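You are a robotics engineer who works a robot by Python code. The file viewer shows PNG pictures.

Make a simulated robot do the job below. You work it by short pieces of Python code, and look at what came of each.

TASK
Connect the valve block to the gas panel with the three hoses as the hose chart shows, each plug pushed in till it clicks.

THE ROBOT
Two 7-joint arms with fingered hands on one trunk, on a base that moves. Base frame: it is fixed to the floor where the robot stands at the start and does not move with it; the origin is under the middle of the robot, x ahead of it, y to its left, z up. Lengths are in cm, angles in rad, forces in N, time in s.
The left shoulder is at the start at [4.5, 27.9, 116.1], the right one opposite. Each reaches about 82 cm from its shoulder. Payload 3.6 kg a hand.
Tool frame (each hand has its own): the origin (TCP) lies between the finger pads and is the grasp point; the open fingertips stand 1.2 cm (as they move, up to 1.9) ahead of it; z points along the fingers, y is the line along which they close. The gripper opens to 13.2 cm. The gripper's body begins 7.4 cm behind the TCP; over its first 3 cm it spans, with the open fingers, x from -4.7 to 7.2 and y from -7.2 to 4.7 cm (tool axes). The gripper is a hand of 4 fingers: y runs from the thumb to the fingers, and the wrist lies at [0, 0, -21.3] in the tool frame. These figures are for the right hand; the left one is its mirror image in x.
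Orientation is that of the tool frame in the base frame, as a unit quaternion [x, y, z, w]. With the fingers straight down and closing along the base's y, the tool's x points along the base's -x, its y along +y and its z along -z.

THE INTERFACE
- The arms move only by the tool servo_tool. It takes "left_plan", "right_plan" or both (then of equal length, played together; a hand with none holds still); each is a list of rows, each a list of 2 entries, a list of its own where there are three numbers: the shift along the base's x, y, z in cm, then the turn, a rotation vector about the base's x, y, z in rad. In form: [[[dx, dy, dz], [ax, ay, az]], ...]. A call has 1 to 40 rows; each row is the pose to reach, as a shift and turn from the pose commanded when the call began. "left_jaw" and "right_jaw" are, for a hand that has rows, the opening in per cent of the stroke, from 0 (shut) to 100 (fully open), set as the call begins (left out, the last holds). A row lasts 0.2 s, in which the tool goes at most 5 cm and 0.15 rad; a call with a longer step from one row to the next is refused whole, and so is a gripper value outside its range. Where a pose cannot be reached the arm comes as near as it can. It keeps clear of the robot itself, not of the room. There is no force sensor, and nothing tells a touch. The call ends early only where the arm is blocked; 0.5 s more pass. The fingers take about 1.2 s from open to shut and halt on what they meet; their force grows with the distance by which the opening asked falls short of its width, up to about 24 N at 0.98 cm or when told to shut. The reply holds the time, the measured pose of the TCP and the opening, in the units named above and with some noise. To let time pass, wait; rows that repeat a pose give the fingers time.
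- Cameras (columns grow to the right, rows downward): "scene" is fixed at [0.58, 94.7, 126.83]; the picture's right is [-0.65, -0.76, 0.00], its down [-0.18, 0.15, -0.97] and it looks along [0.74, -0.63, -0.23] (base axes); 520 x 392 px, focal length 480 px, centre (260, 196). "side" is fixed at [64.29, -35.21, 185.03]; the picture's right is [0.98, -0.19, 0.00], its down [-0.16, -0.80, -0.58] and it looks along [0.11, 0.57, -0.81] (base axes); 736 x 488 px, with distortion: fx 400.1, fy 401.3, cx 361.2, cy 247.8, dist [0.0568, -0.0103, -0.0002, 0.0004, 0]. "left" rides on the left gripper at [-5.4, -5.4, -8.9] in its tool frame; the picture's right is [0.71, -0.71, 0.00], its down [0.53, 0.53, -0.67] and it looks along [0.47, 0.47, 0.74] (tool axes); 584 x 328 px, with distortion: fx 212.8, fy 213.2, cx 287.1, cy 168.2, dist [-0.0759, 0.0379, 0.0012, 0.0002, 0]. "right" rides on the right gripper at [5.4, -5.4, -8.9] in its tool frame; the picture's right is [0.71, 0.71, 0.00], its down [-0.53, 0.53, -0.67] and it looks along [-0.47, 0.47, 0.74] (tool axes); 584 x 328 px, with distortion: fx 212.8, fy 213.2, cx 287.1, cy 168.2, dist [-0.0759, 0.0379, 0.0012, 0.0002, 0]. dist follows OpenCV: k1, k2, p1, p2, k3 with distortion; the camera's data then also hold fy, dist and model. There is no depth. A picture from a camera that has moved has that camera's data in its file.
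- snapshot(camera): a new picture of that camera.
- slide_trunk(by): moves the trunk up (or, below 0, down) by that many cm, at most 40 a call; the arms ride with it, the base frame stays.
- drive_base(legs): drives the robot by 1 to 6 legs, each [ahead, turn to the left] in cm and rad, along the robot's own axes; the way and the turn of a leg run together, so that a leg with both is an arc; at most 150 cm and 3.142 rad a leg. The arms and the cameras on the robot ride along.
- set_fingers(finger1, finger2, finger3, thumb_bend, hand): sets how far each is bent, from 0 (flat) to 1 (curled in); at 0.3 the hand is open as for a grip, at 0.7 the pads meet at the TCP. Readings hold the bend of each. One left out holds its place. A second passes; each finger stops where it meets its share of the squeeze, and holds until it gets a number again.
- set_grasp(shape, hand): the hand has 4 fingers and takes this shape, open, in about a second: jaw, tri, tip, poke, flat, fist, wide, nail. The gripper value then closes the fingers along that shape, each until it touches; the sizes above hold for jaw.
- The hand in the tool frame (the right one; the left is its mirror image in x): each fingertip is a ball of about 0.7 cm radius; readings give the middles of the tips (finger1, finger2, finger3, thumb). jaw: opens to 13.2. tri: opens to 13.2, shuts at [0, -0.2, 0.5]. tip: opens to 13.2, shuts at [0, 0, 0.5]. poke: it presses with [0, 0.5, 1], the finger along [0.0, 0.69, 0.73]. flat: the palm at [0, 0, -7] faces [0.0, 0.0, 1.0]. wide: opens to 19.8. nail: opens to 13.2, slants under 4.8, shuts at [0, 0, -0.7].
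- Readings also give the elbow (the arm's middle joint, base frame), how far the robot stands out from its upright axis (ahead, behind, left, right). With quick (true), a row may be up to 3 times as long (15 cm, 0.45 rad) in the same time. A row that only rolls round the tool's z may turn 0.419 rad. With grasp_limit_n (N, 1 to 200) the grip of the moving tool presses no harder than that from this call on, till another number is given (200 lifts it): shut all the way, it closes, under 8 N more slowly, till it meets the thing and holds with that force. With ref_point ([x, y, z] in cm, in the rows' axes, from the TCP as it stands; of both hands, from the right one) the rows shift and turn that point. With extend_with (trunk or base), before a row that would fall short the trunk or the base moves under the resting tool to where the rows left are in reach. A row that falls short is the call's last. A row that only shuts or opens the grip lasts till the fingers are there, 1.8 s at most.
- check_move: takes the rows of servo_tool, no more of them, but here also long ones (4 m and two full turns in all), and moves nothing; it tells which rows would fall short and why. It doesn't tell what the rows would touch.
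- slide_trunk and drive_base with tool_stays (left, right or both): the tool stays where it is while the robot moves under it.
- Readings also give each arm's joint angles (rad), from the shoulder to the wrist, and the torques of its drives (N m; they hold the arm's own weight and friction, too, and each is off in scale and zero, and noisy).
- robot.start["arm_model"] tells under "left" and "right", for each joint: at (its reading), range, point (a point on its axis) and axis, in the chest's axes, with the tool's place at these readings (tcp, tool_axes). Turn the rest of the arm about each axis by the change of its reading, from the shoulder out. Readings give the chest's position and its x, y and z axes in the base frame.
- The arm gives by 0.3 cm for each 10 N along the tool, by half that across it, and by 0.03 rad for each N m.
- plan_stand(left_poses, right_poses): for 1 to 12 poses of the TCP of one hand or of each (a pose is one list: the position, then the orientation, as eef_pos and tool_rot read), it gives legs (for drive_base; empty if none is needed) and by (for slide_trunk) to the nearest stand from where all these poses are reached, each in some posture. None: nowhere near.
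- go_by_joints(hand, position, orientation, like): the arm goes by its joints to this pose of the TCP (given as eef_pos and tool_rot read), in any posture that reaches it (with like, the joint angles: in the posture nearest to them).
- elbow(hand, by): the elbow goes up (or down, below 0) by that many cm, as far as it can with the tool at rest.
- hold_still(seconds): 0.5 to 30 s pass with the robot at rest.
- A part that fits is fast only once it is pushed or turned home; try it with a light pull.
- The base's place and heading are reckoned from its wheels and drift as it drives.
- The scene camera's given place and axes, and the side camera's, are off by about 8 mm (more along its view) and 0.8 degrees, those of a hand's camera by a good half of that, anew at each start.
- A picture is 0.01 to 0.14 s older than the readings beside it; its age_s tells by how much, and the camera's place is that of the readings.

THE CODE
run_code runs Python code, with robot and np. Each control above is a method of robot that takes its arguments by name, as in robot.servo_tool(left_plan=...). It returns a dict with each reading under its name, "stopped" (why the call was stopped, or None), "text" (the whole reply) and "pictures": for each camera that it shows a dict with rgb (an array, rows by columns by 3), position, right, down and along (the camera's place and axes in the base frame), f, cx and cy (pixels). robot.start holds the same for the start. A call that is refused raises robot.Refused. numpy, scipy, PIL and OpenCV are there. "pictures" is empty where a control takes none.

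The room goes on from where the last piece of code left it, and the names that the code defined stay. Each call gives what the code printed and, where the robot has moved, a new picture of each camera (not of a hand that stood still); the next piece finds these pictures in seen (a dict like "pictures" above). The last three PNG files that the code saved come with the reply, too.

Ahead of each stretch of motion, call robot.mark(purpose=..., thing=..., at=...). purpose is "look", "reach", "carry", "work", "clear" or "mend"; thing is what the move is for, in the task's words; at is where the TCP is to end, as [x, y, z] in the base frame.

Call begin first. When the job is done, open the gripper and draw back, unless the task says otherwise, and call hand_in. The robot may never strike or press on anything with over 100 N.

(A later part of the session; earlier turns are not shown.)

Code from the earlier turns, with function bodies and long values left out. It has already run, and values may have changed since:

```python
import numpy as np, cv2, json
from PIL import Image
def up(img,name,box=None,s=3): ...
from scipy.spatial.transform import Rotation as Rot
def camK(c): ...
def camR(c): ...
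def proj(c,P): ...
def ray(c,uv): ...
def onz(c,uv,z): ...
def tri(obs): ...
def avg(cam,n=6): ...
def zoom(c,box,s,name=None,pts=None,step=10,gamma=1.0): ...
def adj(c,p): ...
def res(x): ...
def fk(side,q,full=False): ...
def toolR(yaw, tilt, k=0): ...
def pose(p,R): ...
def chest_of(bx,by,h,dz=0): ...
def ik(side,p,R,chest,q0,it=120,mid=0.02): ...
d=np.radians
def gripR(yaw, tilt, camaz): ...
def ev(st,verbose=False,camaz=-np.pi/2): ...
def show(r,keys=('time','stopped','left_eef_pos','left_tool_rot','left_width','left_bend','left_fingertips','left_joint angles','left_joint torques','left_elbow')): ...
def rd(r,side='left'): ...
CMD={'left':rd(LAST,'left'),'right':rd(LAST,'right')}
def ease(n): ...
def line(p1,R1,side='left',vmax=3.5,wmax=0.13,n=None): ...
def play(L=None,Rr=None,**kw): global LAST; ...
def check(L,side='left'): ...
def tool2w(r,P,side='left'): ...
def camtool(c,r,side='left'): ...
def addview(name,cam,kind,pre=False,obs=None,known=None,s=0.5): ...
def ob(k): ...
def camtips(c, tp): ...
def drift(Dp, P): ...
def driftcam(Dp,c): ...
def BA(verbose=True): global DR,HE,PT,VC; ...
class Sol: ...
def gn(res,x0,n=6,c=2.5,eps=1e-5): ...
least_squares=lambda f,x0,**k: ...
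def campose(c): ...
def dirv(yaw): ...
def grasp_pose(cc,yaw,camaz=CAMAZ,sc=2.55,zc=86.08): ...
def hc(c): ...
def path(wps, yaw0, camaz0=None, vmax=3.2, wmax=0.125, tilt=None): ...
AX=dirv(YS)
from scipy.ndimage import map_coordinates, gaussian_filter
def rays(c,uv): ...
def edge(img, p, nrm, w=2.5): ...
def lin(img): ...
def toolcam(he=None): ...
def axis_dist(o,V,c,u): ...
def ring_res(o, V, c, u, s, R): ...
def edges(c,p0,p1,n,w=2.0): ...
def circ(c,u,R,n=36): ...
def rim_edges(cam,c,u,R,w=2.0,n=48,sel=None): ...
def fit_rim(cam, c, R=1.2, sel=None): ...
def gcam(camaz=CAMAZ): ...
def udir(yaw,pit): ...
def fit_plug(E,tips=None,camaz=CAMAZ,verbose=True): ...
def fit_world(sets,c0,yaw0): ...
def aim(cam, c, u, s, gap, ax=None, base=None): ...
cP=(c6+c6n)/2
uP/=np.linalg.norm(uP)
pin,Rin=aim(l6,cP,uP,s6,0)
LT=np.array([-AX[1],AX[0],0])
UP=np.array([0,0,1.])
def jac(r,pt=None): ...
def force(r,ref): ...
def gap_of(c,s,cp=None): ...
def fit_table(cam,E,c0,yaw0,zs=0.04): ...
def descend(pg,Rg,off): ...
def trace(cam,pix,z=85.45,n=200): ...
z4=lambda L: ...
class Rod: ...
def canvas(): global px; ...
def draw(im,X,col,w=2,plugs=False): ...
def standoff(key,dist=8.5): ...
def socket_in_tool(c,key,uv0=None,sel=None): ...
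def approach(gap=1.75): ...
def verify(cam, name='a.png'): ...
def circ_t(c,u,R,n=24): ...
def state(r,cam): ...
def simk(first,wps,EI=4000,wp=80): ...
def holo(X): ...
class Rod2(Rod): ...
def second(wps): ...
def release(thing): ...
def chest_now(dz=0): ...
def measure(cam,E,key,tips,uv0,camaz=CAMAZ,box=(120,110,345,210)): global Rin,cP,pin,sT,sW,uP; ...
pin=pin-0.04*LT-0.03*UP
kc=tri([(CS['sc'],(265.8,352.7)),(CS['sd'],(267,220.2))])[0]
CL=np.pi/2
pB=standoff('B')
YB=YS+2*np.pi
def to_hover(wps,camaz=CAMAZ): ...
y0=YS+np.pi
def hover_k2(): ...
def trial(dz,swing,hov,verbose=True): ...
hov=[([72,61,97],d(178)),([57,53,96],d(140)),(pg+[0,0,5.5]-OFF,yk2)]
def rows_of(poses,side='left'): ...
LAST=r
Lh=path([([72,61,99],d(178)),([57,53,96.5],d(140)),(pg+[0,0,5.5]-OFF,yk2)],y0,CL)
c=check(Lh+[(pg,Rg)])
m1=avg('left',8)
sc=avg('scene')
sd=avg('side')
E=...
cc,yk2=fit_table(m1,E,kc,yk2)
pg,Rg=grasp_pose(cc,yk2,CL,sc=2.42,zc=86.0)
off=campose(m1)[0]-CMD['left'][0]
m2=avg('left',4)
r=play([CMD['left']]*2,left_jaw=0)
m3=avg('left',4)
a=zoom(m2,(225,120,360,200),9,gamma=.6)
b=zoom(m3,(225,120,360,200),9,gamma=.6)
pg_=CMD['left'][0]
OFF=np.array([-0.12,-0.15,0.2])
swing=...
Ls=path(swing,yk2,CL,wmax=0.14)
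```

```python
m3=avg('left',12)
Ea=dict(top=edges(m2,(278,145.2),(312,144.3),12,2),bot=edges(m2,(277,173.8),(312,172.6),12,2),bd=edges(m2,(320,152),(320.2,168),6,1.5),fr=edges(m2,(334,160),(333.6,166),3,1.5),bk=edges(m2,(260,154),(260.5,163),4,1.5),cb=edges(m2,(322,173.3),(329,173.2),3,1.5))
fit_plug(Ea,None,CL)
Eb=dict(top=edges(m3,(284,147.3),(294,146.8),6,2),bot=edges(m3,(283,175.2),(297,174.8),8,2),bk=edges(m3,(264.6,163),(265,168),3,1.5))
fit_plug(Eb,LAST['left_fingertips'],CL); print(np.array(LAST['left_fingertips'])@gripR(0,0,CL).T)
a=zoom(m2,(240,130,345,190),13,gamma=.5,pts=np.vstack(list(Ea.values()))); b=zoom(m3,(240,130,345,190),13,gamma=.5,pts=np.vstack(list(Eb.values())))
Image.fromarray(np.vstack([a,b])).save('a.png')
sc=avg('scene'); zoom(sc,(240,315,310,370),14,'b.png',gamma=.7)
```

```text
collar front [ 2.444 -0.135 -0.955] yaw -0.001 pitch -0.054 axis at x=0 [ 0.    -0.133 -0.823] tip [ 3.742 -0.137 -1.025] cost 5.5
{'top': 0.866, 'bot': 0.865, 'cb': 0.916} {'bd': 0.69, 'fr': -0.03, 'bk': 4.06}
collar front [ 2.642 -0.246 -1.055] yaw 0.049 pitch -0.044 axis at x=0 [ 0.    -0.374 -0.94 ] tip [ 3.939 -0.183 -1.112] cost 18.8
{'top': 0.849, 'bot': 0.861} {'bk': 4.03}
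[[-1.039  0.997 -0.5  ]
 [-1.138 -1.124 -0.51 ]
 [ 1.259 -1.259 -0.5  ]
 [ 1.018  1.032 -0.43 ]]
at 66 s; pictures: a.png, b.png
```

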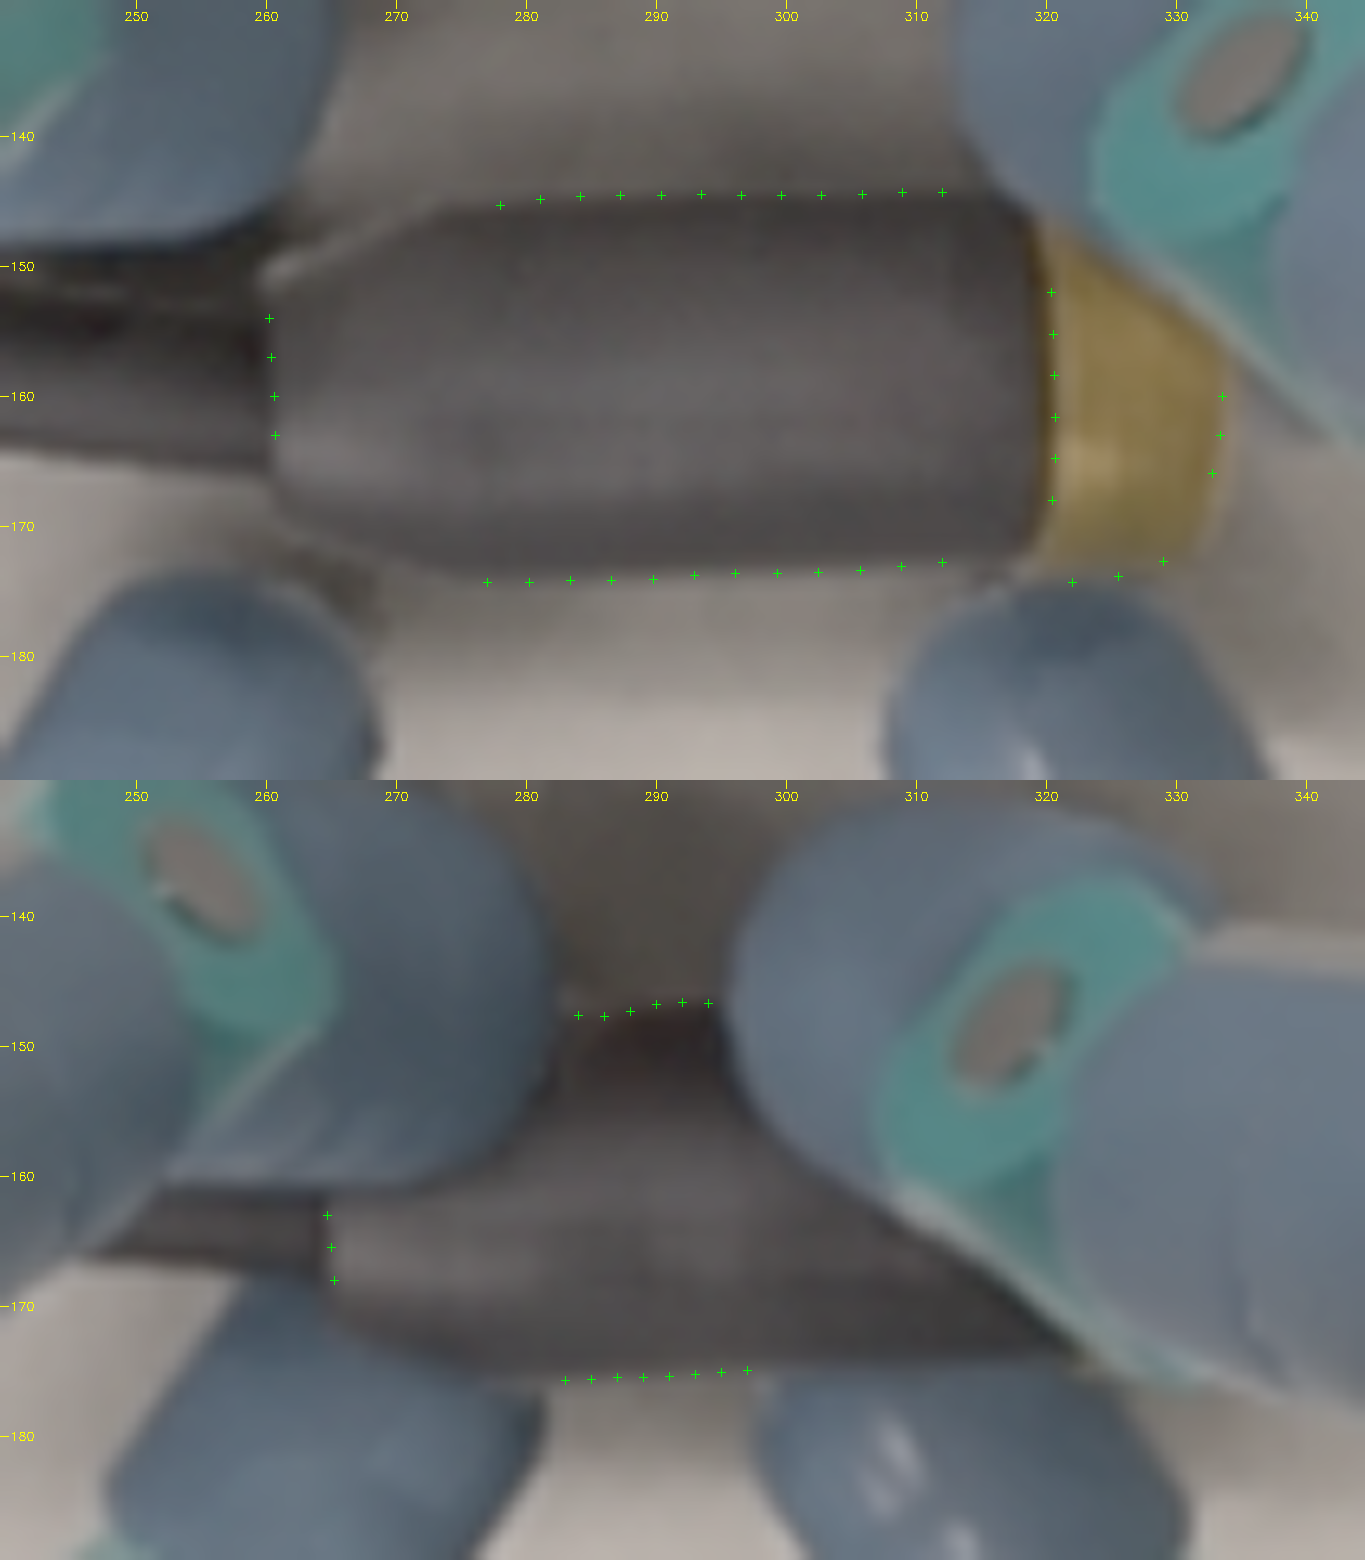

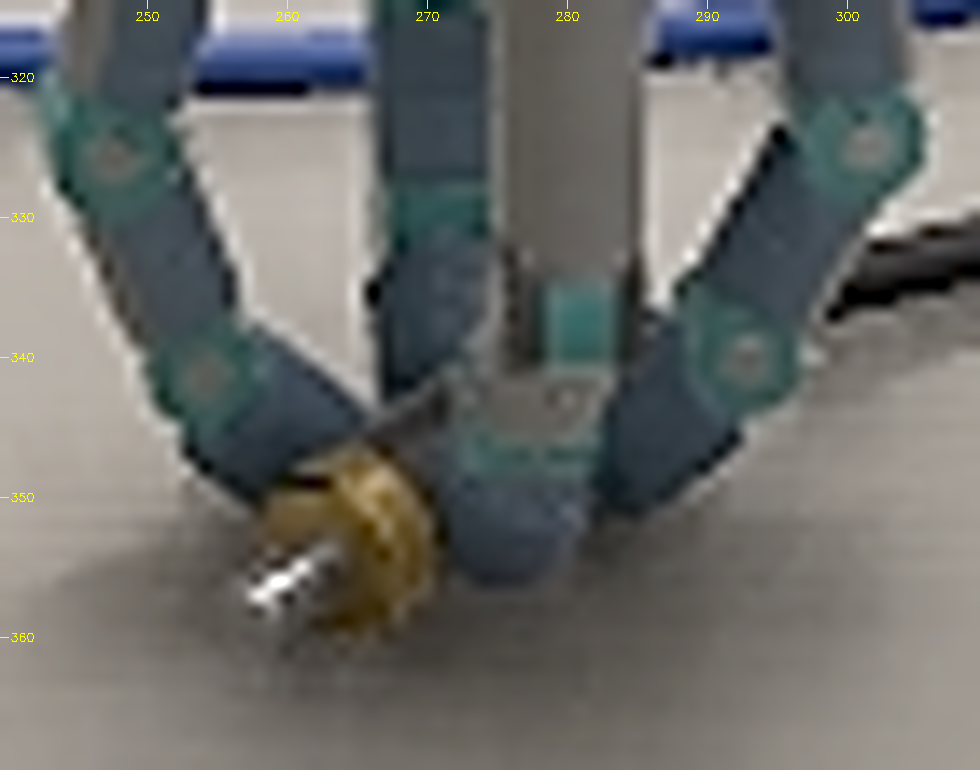

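```python
robot.mark(purpose='mend',thing='deeper grip on black hose plug',at=[float(v) for v in pg])
p0,R0=CMD['left']; lt=np.array([-np.sin(yk2),np.cos(yk2),0])
p1=p0+0.2*dirv(yk2)-0.1*lt-[0,0,0.32]
r=play([(p0,R0),(p0,R0),((p0+p1)/2,R0),(p1,R0)],left_jaw=28)
m2=avg('left',6)
r=play([CMD['left']]*2,left_jaw=0)
m3=avg('left',8)
a=zoom(m2,(240,130,345,190),13,gamma=.5); b=zoom(m3,(240,130,345,190),13,gamma=.5)
Image.fromarray(np.vstack([a,b])).save('a.png')
```

```text
t 68.2 pos [51.3  48.48 86.46] err [-0.067 -0.201  0.402] rot err [-0.002 -0.001 -0.   ] w 3.92
 q [-0.225, 1.735, -0.96, 2.056, -2.248, 0.569, -2.555] elbow [44.05, 56.67, 133.74] tips [[-2.53, 0.03, 0.52], [-0.03, 2.49, 0.5], [2.57, 0.07, 0.57], [-0.05, -2.54, 0.45]]
t 69.5 pos [51.33 48.51 86.33] err [-0.037 -0.171  0.272] rot err [-0.002 -0.004 -0.002] w 2.34
 q [-0.223, 1.733, -0.96, 2.054, -2.25, 0.569, -2.555] elbow [44.05, 56.67, 133.74] tips [[-1.59, -0.02, 0.44], [-0.04, 1.33, 0.5], [1.78, -0.01, 0.38], [0.06, -1.98, 0.49]]
at 70 s; pictures: scene, left, side, a.png
```

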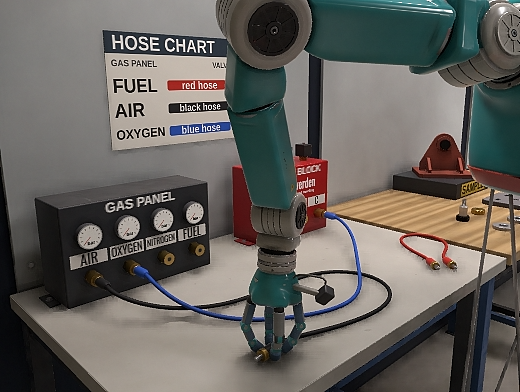

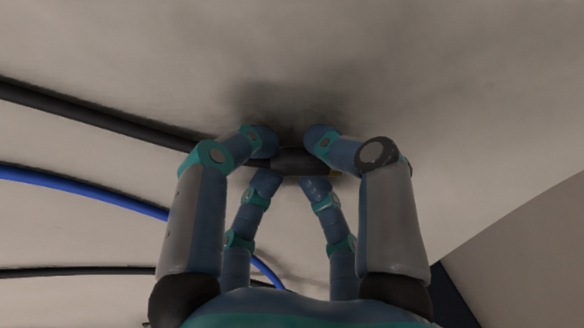

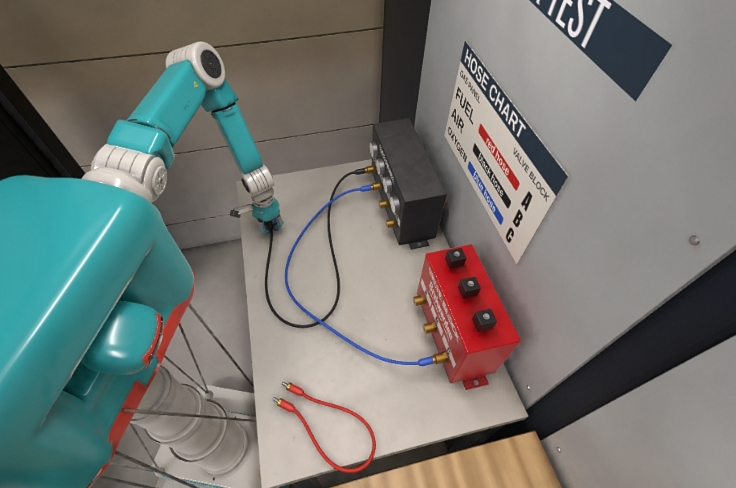

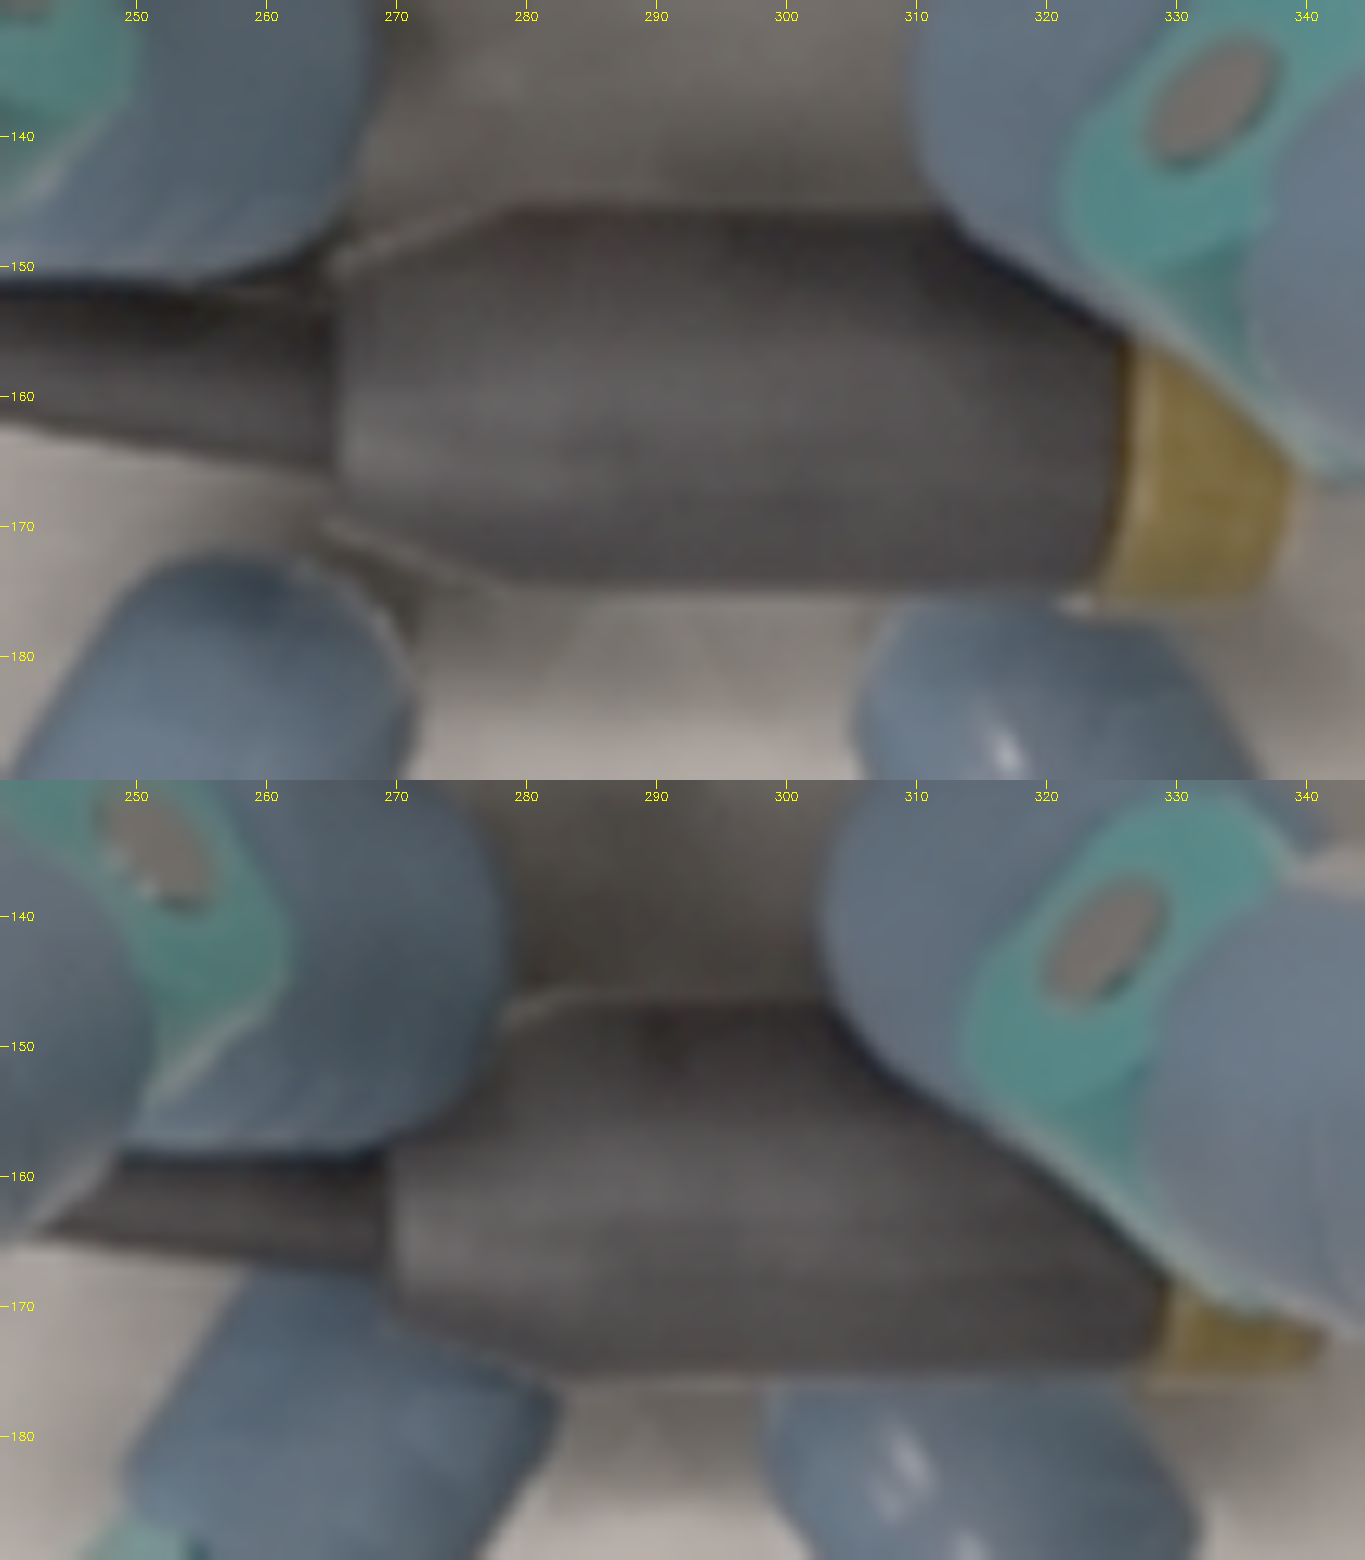

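```python
pg_=CMD['left'][0]; pB=standoff('B',8.7); OFF=np.array([-0.1,-0.2,0.25])
swing=[(pg_+[0.1,0,1.2],yk2),(pg_+[0.2,-0.8,4.5],yk2+d(14)),([51.5,41,95.5],d(165)),([53.5,28,98.5],d(228)),([58,13,99.5],d(292)),([68,4.5,96],d(340)),(pB-OFF,YB)]
Ls=path(swing,yk2,CL,wmax=0.14); print(len(Ls))
c=check(Ls); assert 'every row' in c['text']
robot.mark(purpose='carry',thing='black hose plug to valve block socket B',at=[float(v) for v in standoff('B',2.9)])
r=play(Ls)
m4=avg('left',10); ST=r
zoom(m4,(235,110,460,210),7,'a.png',gamma=.6)
```

```text
37
every row is in reach
left fingertips at the last pose, as now bent (base frame): [[78.1, 4.7, 90.3], [78.3, 2.6, 90.3], [80.5, 2.5, 90.6], [80.6, 5.1, 90.5]]
t 78.0 pos [79.24  3.47 90.83] err [-0.133 -0.225  0.155] rot err [-0.001  0.    -0.003] w 2.42
 q [0.801, 0.478, -0.745, 1.211, -2.347, 1.524, 1.838] elbow [60.0, 26.7, 114.23] tips [[-1.48, 0.05, 0.36], [0.1, 1.31, 0.37], [1.62, -0.02, 0.36], [0.01, -1.84, 0.37]]
at 78 s; pictures: scene, left, side, a.png
```

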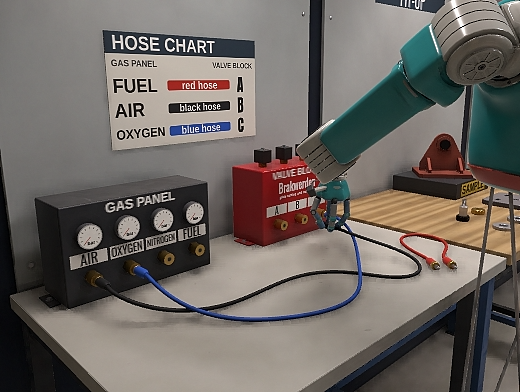

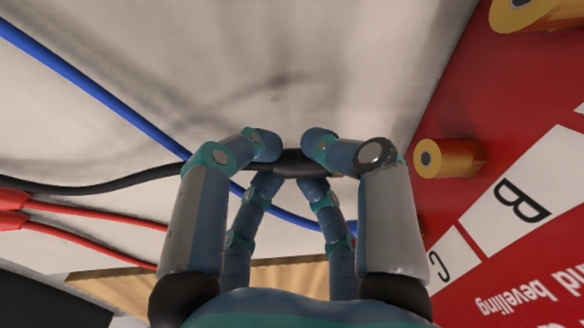

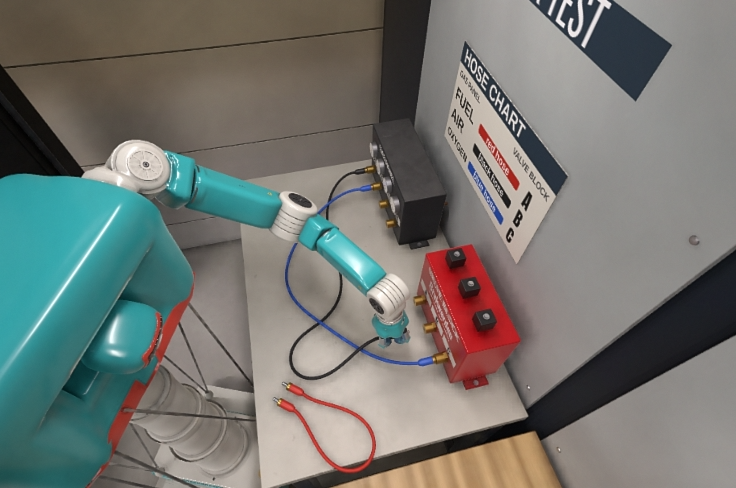

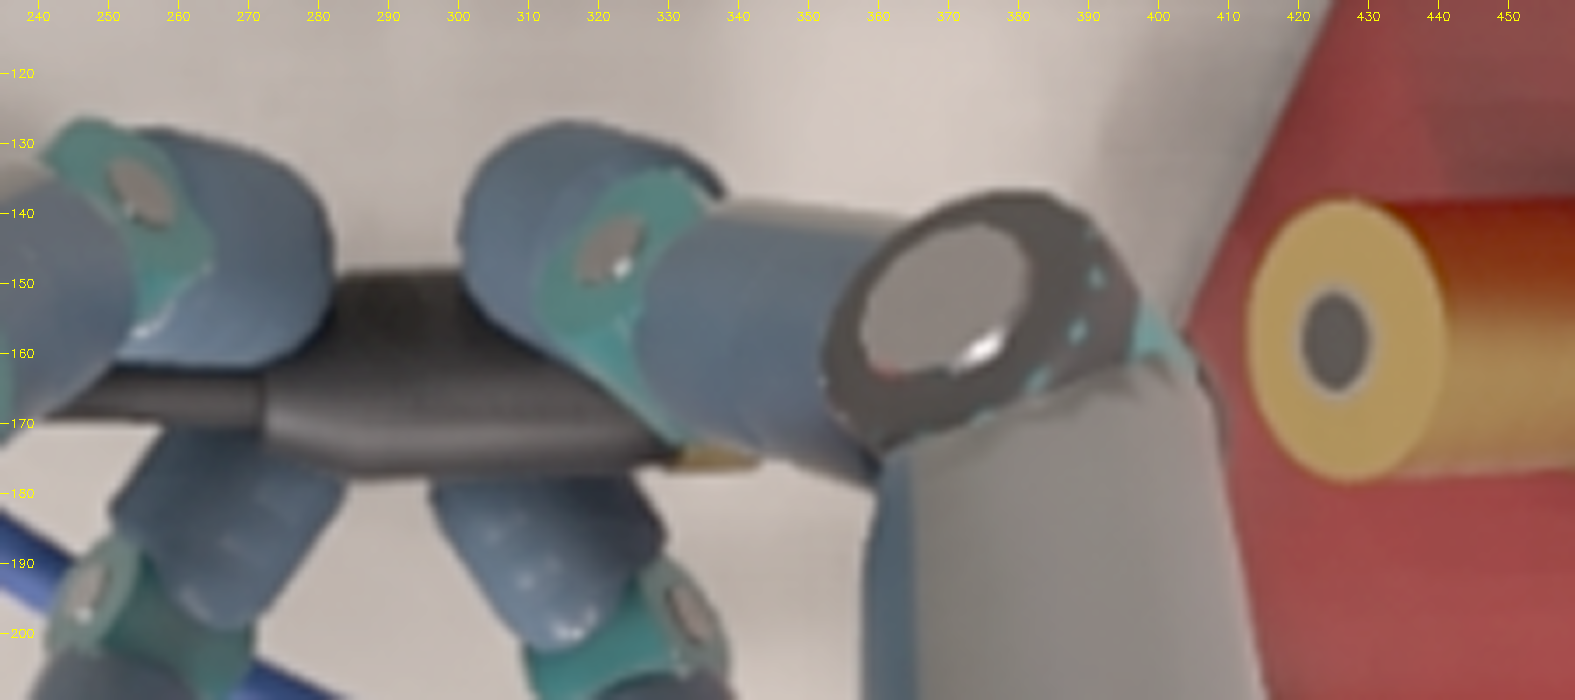

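```python
E=dict(top=edges(m4,(287,148.2),(299,147.9),8),bot=edges(m4,(287,177.9),(295,177.7),6),cb=edges(m4,(332.5,176.8),(339,176.6),4),bd=edges(m4,(331,174.3),(330.5,175.5),2,1.5),bk=edges(m4,(272.2,164.5),(272.4,169),4,1.5))
E['bot']=np.vstack([E['bot'],edges(m4,(326,176.5),(328.5,176.4),2,1.5)])
measure(m4,E,'B',ST['left_fingertips'],(425.3,158.2),CL,(235,110,460,210))
print(np.array(ST['left_fingertips'])@gripR(0,0,CL).T)
check(approach()+[(pin,Rin),(pin+1.2*AX,Rin)]);
```

```text
collar front [ 3.075 -0.012 -0.55 ] yaw -0.008 pitch -0.079 axis at x=0 [ 0.     0.013 -0.306] tip [ 4.37  -0.023 -0.653] cost 3.2
{'top': 0.87, 'bot': 0.868, 'cb': 0.929} {'bd': 0.71, 'bk': 4.0}
collar front [ 3.081 -0.019 -0.557] yaw -0.003 pitch -0.073 axis at x=0 [ 0.    -0.01  -0.333] tip [ 4.378 -0.023 -0.651] cost 2.0
{'top': 0.872, 'bot': 0.87, 'cb': 0.929} {'bd': 0.71, 'bk': 4.0}
B seen at [87.894  3.519 90.331] R 1.262 vs map [-0.068 -0.404 -0.044]
to go 5.615586092893834 left -0.31541482057853903 up -0.148835001978199 turn [-0.001  0.012  0.007] off [-0.21  -0.291  0.123]
[[-1.082  1.011 -0.36 ]
 [-0.856 -0.997 -0.37 ]
 [ 1.16  -1.131 -0.36 ]
 [ 1.308  1.294 -0.37 ]]
every row is in reach
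left fingertips at the last pose, as now bent (base frame): [[84.9, 4.6, 90.3], [85.2, 2.7, 90.3], [87.2, 2.6, 90.4], [87.2, 5.0, 90.5]]
at 78 s; pictures: scene, side, a.png
```

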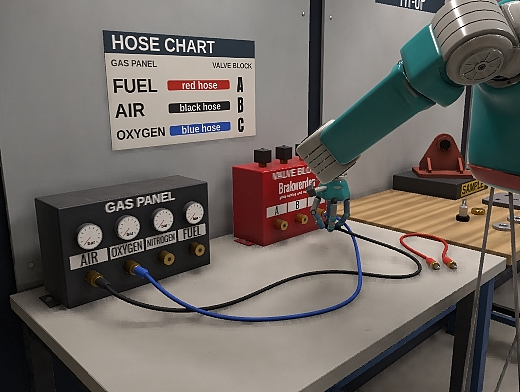

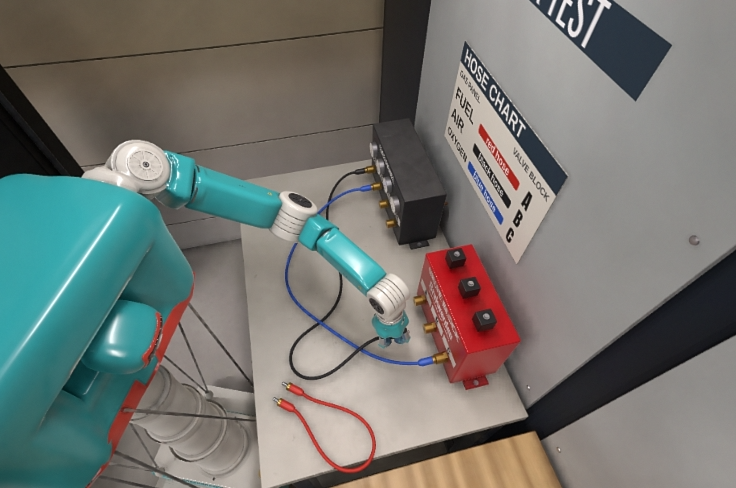

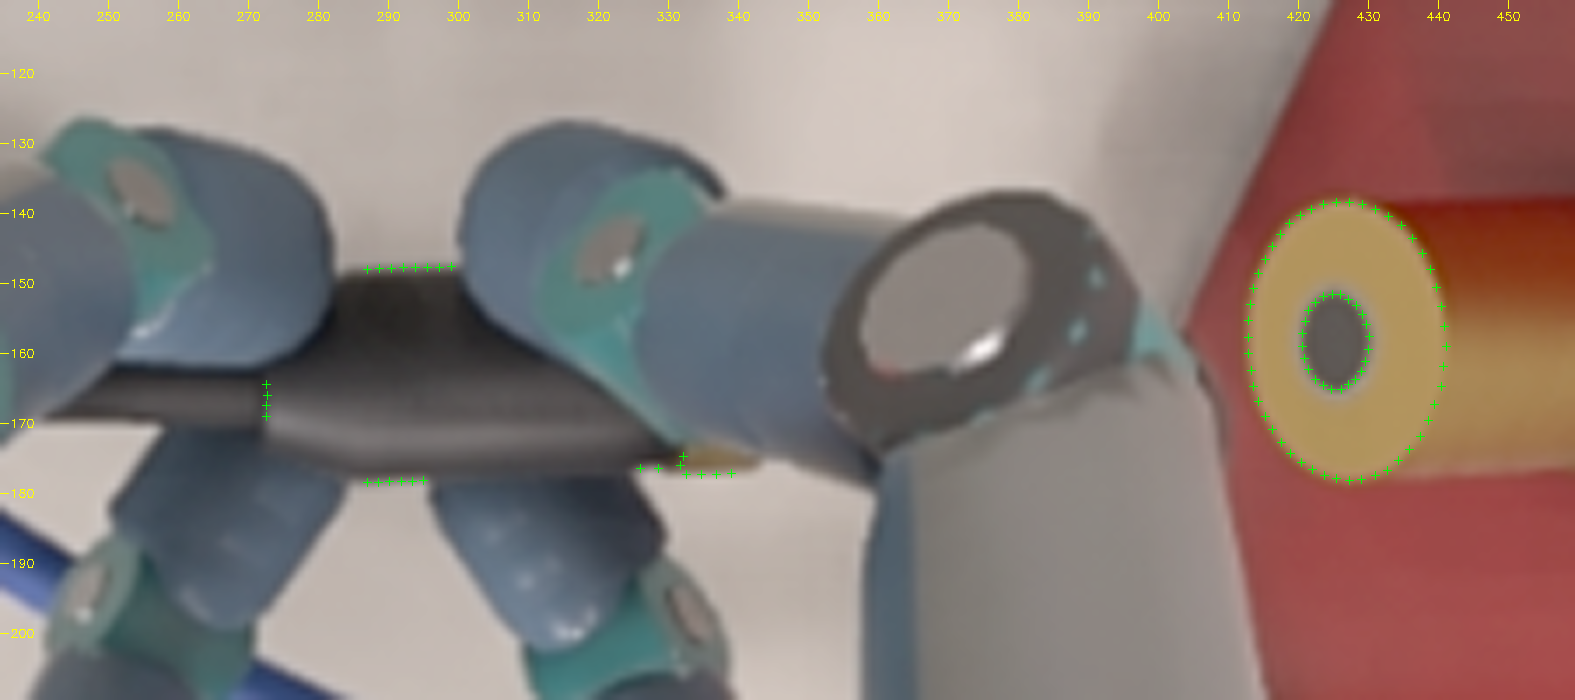

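```python
r=play(approach(1.8)); m5=avg('left',8); REF=r
print(campose(m5)[0]-CMD['left'][0]); g=gap_of(m5,sW); print(g)
tc_=toolcam(); o=tc_['position']; pts=[]
for k in np.linspace(0,2.2,8):
    c=cP+uP*(g[0]+k); n=np.cross(uP,c-o); n/=np.linalg.norm(n); pts+=list(proj(tc_,[c+1.256*n,c-1.256*n]))
zoom(m5,(290,110,450,200),10,'a.png',pts=pts,gamma=.7)
```

```text
t 79.3 pos [82.91  3.57 90.83] err [-0.29   0.003  0.304] rot err [-0.003 -0.     0.001] w 2.42
 q [0.899, 0.428, -0.735, 0.956, -2.311, 1.454, 1.712] elbow [60.75, 24.05, 115.99] tips [[-1.48, 0.05, 0.36], [0.1, 1.31, 0.37], [1.62, -0.02, 0.36], [0.01, -1.84, 0.37]]
[-0.339 -0.11   0.283]
[ 1.92  -0.195 -0.154]
at 79 s; pictures: scene, left, side, a.png
```

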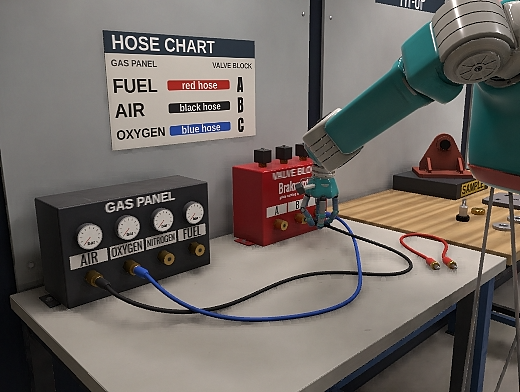

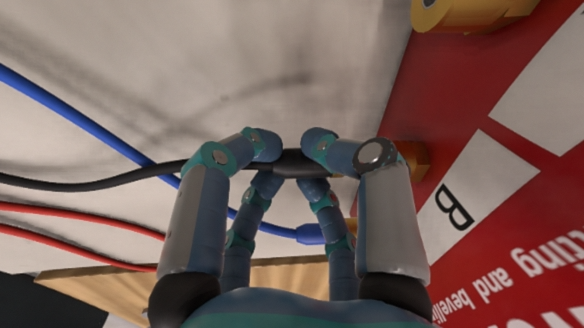

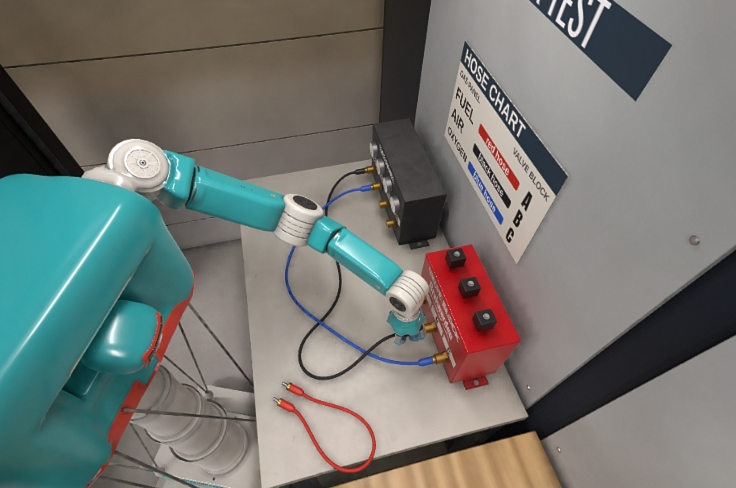

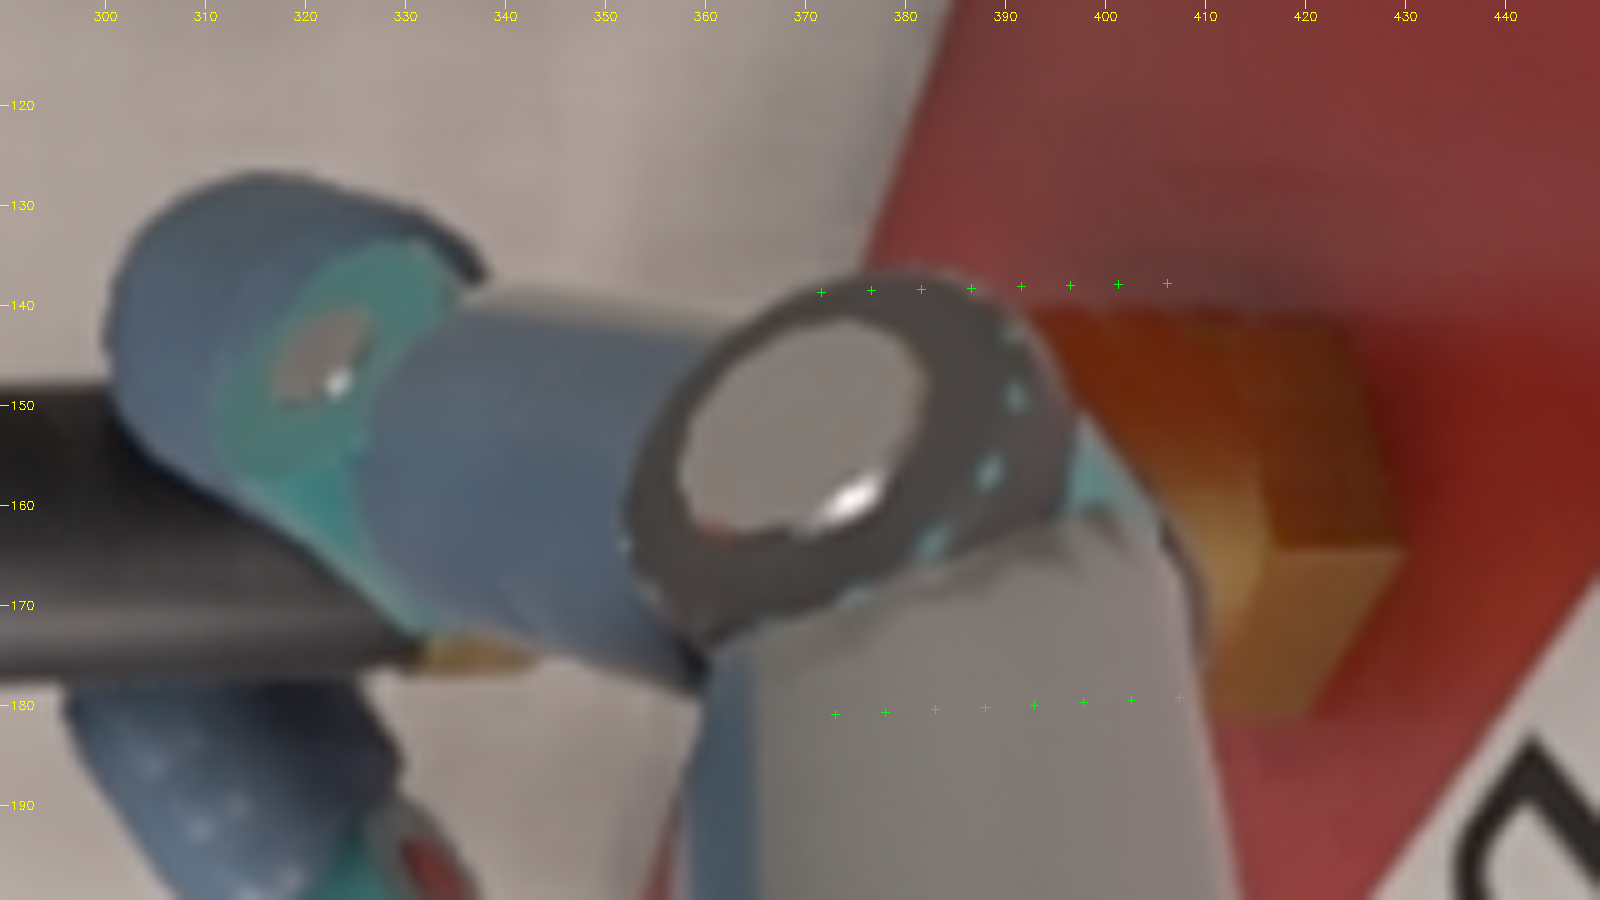

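```python
def track(cA,cB,face,maskA,maskB):
    # true pose of picture B relative to picture A, from the printed face (plane through `face`)
    A=hc(cA); B=hc(cB)
    gA=cv2.GaussianBlur(cA['rgb'].astype(np.float32)[...,1],(0,0),1.0); gB=cv2.GaussianBlur(cB['rgb'].astype(np.float32)[...,1],(0,0),1.0)
    gy,gx=np.gradient(gA); yy,xx=np.nonzero((np.hypot(gx,gy)>4)&maskA); uv=np.c_[xx,yy].astype(float)[::2]
    V=rays(A,uv); X=A['position']+V*(((face-A['position'])@AX)/(V@AX))[:,None]
    ub=proj(B,X); ok=(ub[:,0]>4)&(ub[:,0]<579)&(ub[:,1]>4)&(ub[:,1]<323); ok[ok]=maskB[ub[ok,1].astype(int),ub[ok,0].astype(int)]
    X=X[ok]; Ia=map_coordinates(gA,[uv[ok,1],uv[ok,0]],order=1)
    def cam(x):
        c=dict(B); dR=Rot.from_rotvec(x[3:6]).as_matrix(); c['position']=B['position']+x[:3]
        for k in('right','down','along'): c[k]=dR@B[k]
        return c
    def f(x):
        u=proj(cam(x),X); return np.r_[(map_coordinates(gB,[u[:,1],u[:,0]],order=1,mode='nearest')*x[6]+x[7]-Ia)/8/np.sqrt(len(X)/200),x[:3]/.15,x[3:6]/.003]
    s=gn(f,np.r_[np.zeros(6),1,0],n=25,eps=2e-4); x=s.x; c=cam(x)
    p,R=campose(cB); tip=p+R@(cP+1.3*uP); tip2=c['position']+Rot.from_rotvec(x[3:6]).as_matrix()@(tip-B['position'])
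    v=sW-tip2; print(len(X),'px; shift',x[:3],'rot',x[3:6],'cost %.0f'%s.cost,'=> socket from tip: ahead %.2f left %.2f up %.2f'%(v@AX,v@LT,v[2])); return v
mk=np.zeros((328,584),bool); mk[40:325,445:580]=True; mA=mk.copy(); mA[125:190,400:495]=False
mB=np.zeros((328,584),bool); mB[40:325,436:580]=True
for dd in (2.9,3.0,3.1): v=track(m4,m5,sW+dd*AX,mA,mB)
```

```text
2206 px; shift [ 0.027 -0.046 -0.059] rot [0.    0.004 0.003] cost 127 => socket from tip: ahead 0.60 left -0.17 up -0.07
2215 px; shift [ 0.057 -0.046 -0.059] rot [0.    0.004 0.003] cost 127 => socket from tip: ahead 0.57 left -0.17 up -0.07
2234 px; shift [ 0.087 -0.046 -0.062] rot [0.    0.003 0.003] cost 126 => socket from tip: ahead 0.54 left -0.17 up -0.07
at 79 s; pictures: none, as the robot has not moved
```

```python
pin=pin-0.2*LT-0.05*UP+0.08*AX
robot.mark(purpose='work',thing='push black plug into socket B till it clicks',at=[float(v) for v in pin])
r=play([(pin-AX*g+LT*y,Rin) for g,y in ((1.65,0),(1.3,0),(0.9,0),(0.55,.03),(0.25,.06))])
m6=avg('left'); state(r,m6); v=track(m4,m6,sW+2.95*AX,mA,mB); zoom(m6,(250,110,450,200),8,'a.png',gamma=.6)
```

```text
t 80.6 pos [84.3   3.51 90.69] err [-0.535  0.002  0.214] rot err [-0.001  0.005  0.005] w 2.41
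 q [0.948, 0.394, -0.735, 0.822, -2.299, 1.415, 1.653] elbow [61.54, 22.51, 116.99] tips [[-1.48, 0.05, 0.36], [0.1, 1.31, 0.37], [1.62, -0.02, 0.36], [0.01, -1.84, 0.37]]
gap,left,up [ 0.568  0.009 -0.138] force along 10.3 left -2.5 up -0.5
1063 px; shift [0.074 0.046 0.02 ] rot [ 0.006  0.016 -0.   ] cost 238 => socket from tip: ahead -0.66 left -0.10 up -0.02
at 81 s; pictures: scene, left, side, a.png
```

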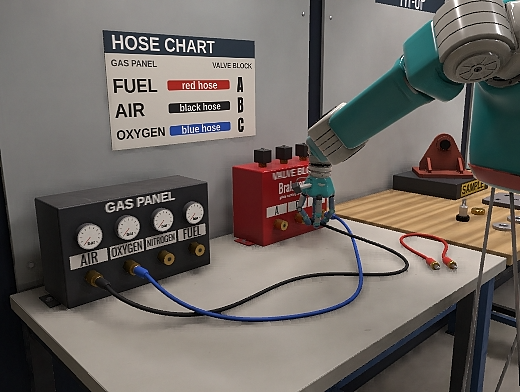

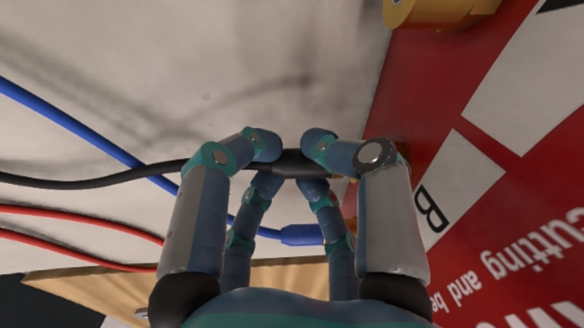

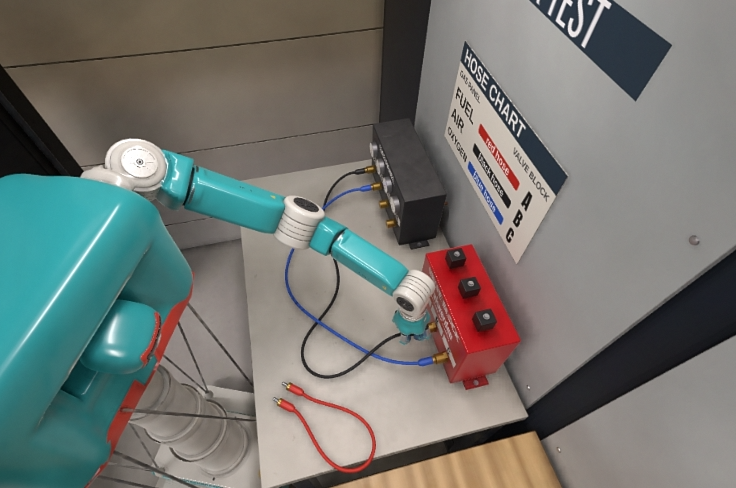

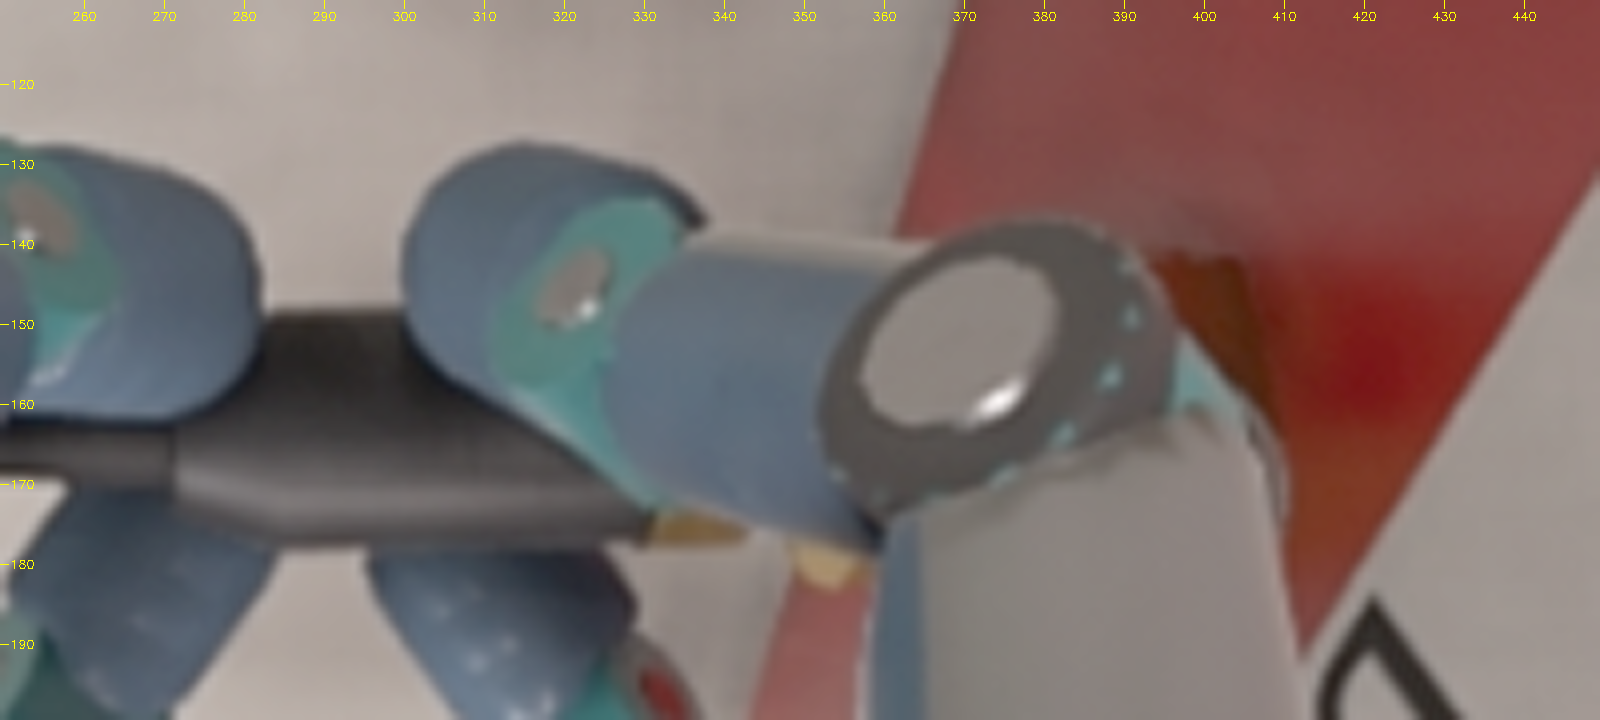

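```python
r=play([(pin-AX*g+LT*y,Rin) for g,y in ((-0.1,.1),(-0.5,.15),(-0.85,.2),(-1.1,.24))])
m7=avg('left'); state(r,m7); zoom(m7,(250,130,400,200),10,'a.png',gamma=.6)
```

```text
t 81.7 pos [84.87  3.47 90.85] err [-1.304 -0.284  0.374] rot err [-0.001  0.016  0.001] w 2.4
 q [0.981, 0.372, -0.733, 0.728, -2.281, 1.395, 1.6] elbow [61.6, 20.97, 117.9] tips [[-1.48, 0.05, 0.36], [0.1, 1.31, 0.37], [1.62, -0.02, 0.36], [0.01, -1.84, 0.37]]
gap,left,up [ 0.01  -0.134 -0.095] force along 26.2 left -2.4 up -3.4
at 82 s; pictures: scene, left, side, a.png
```

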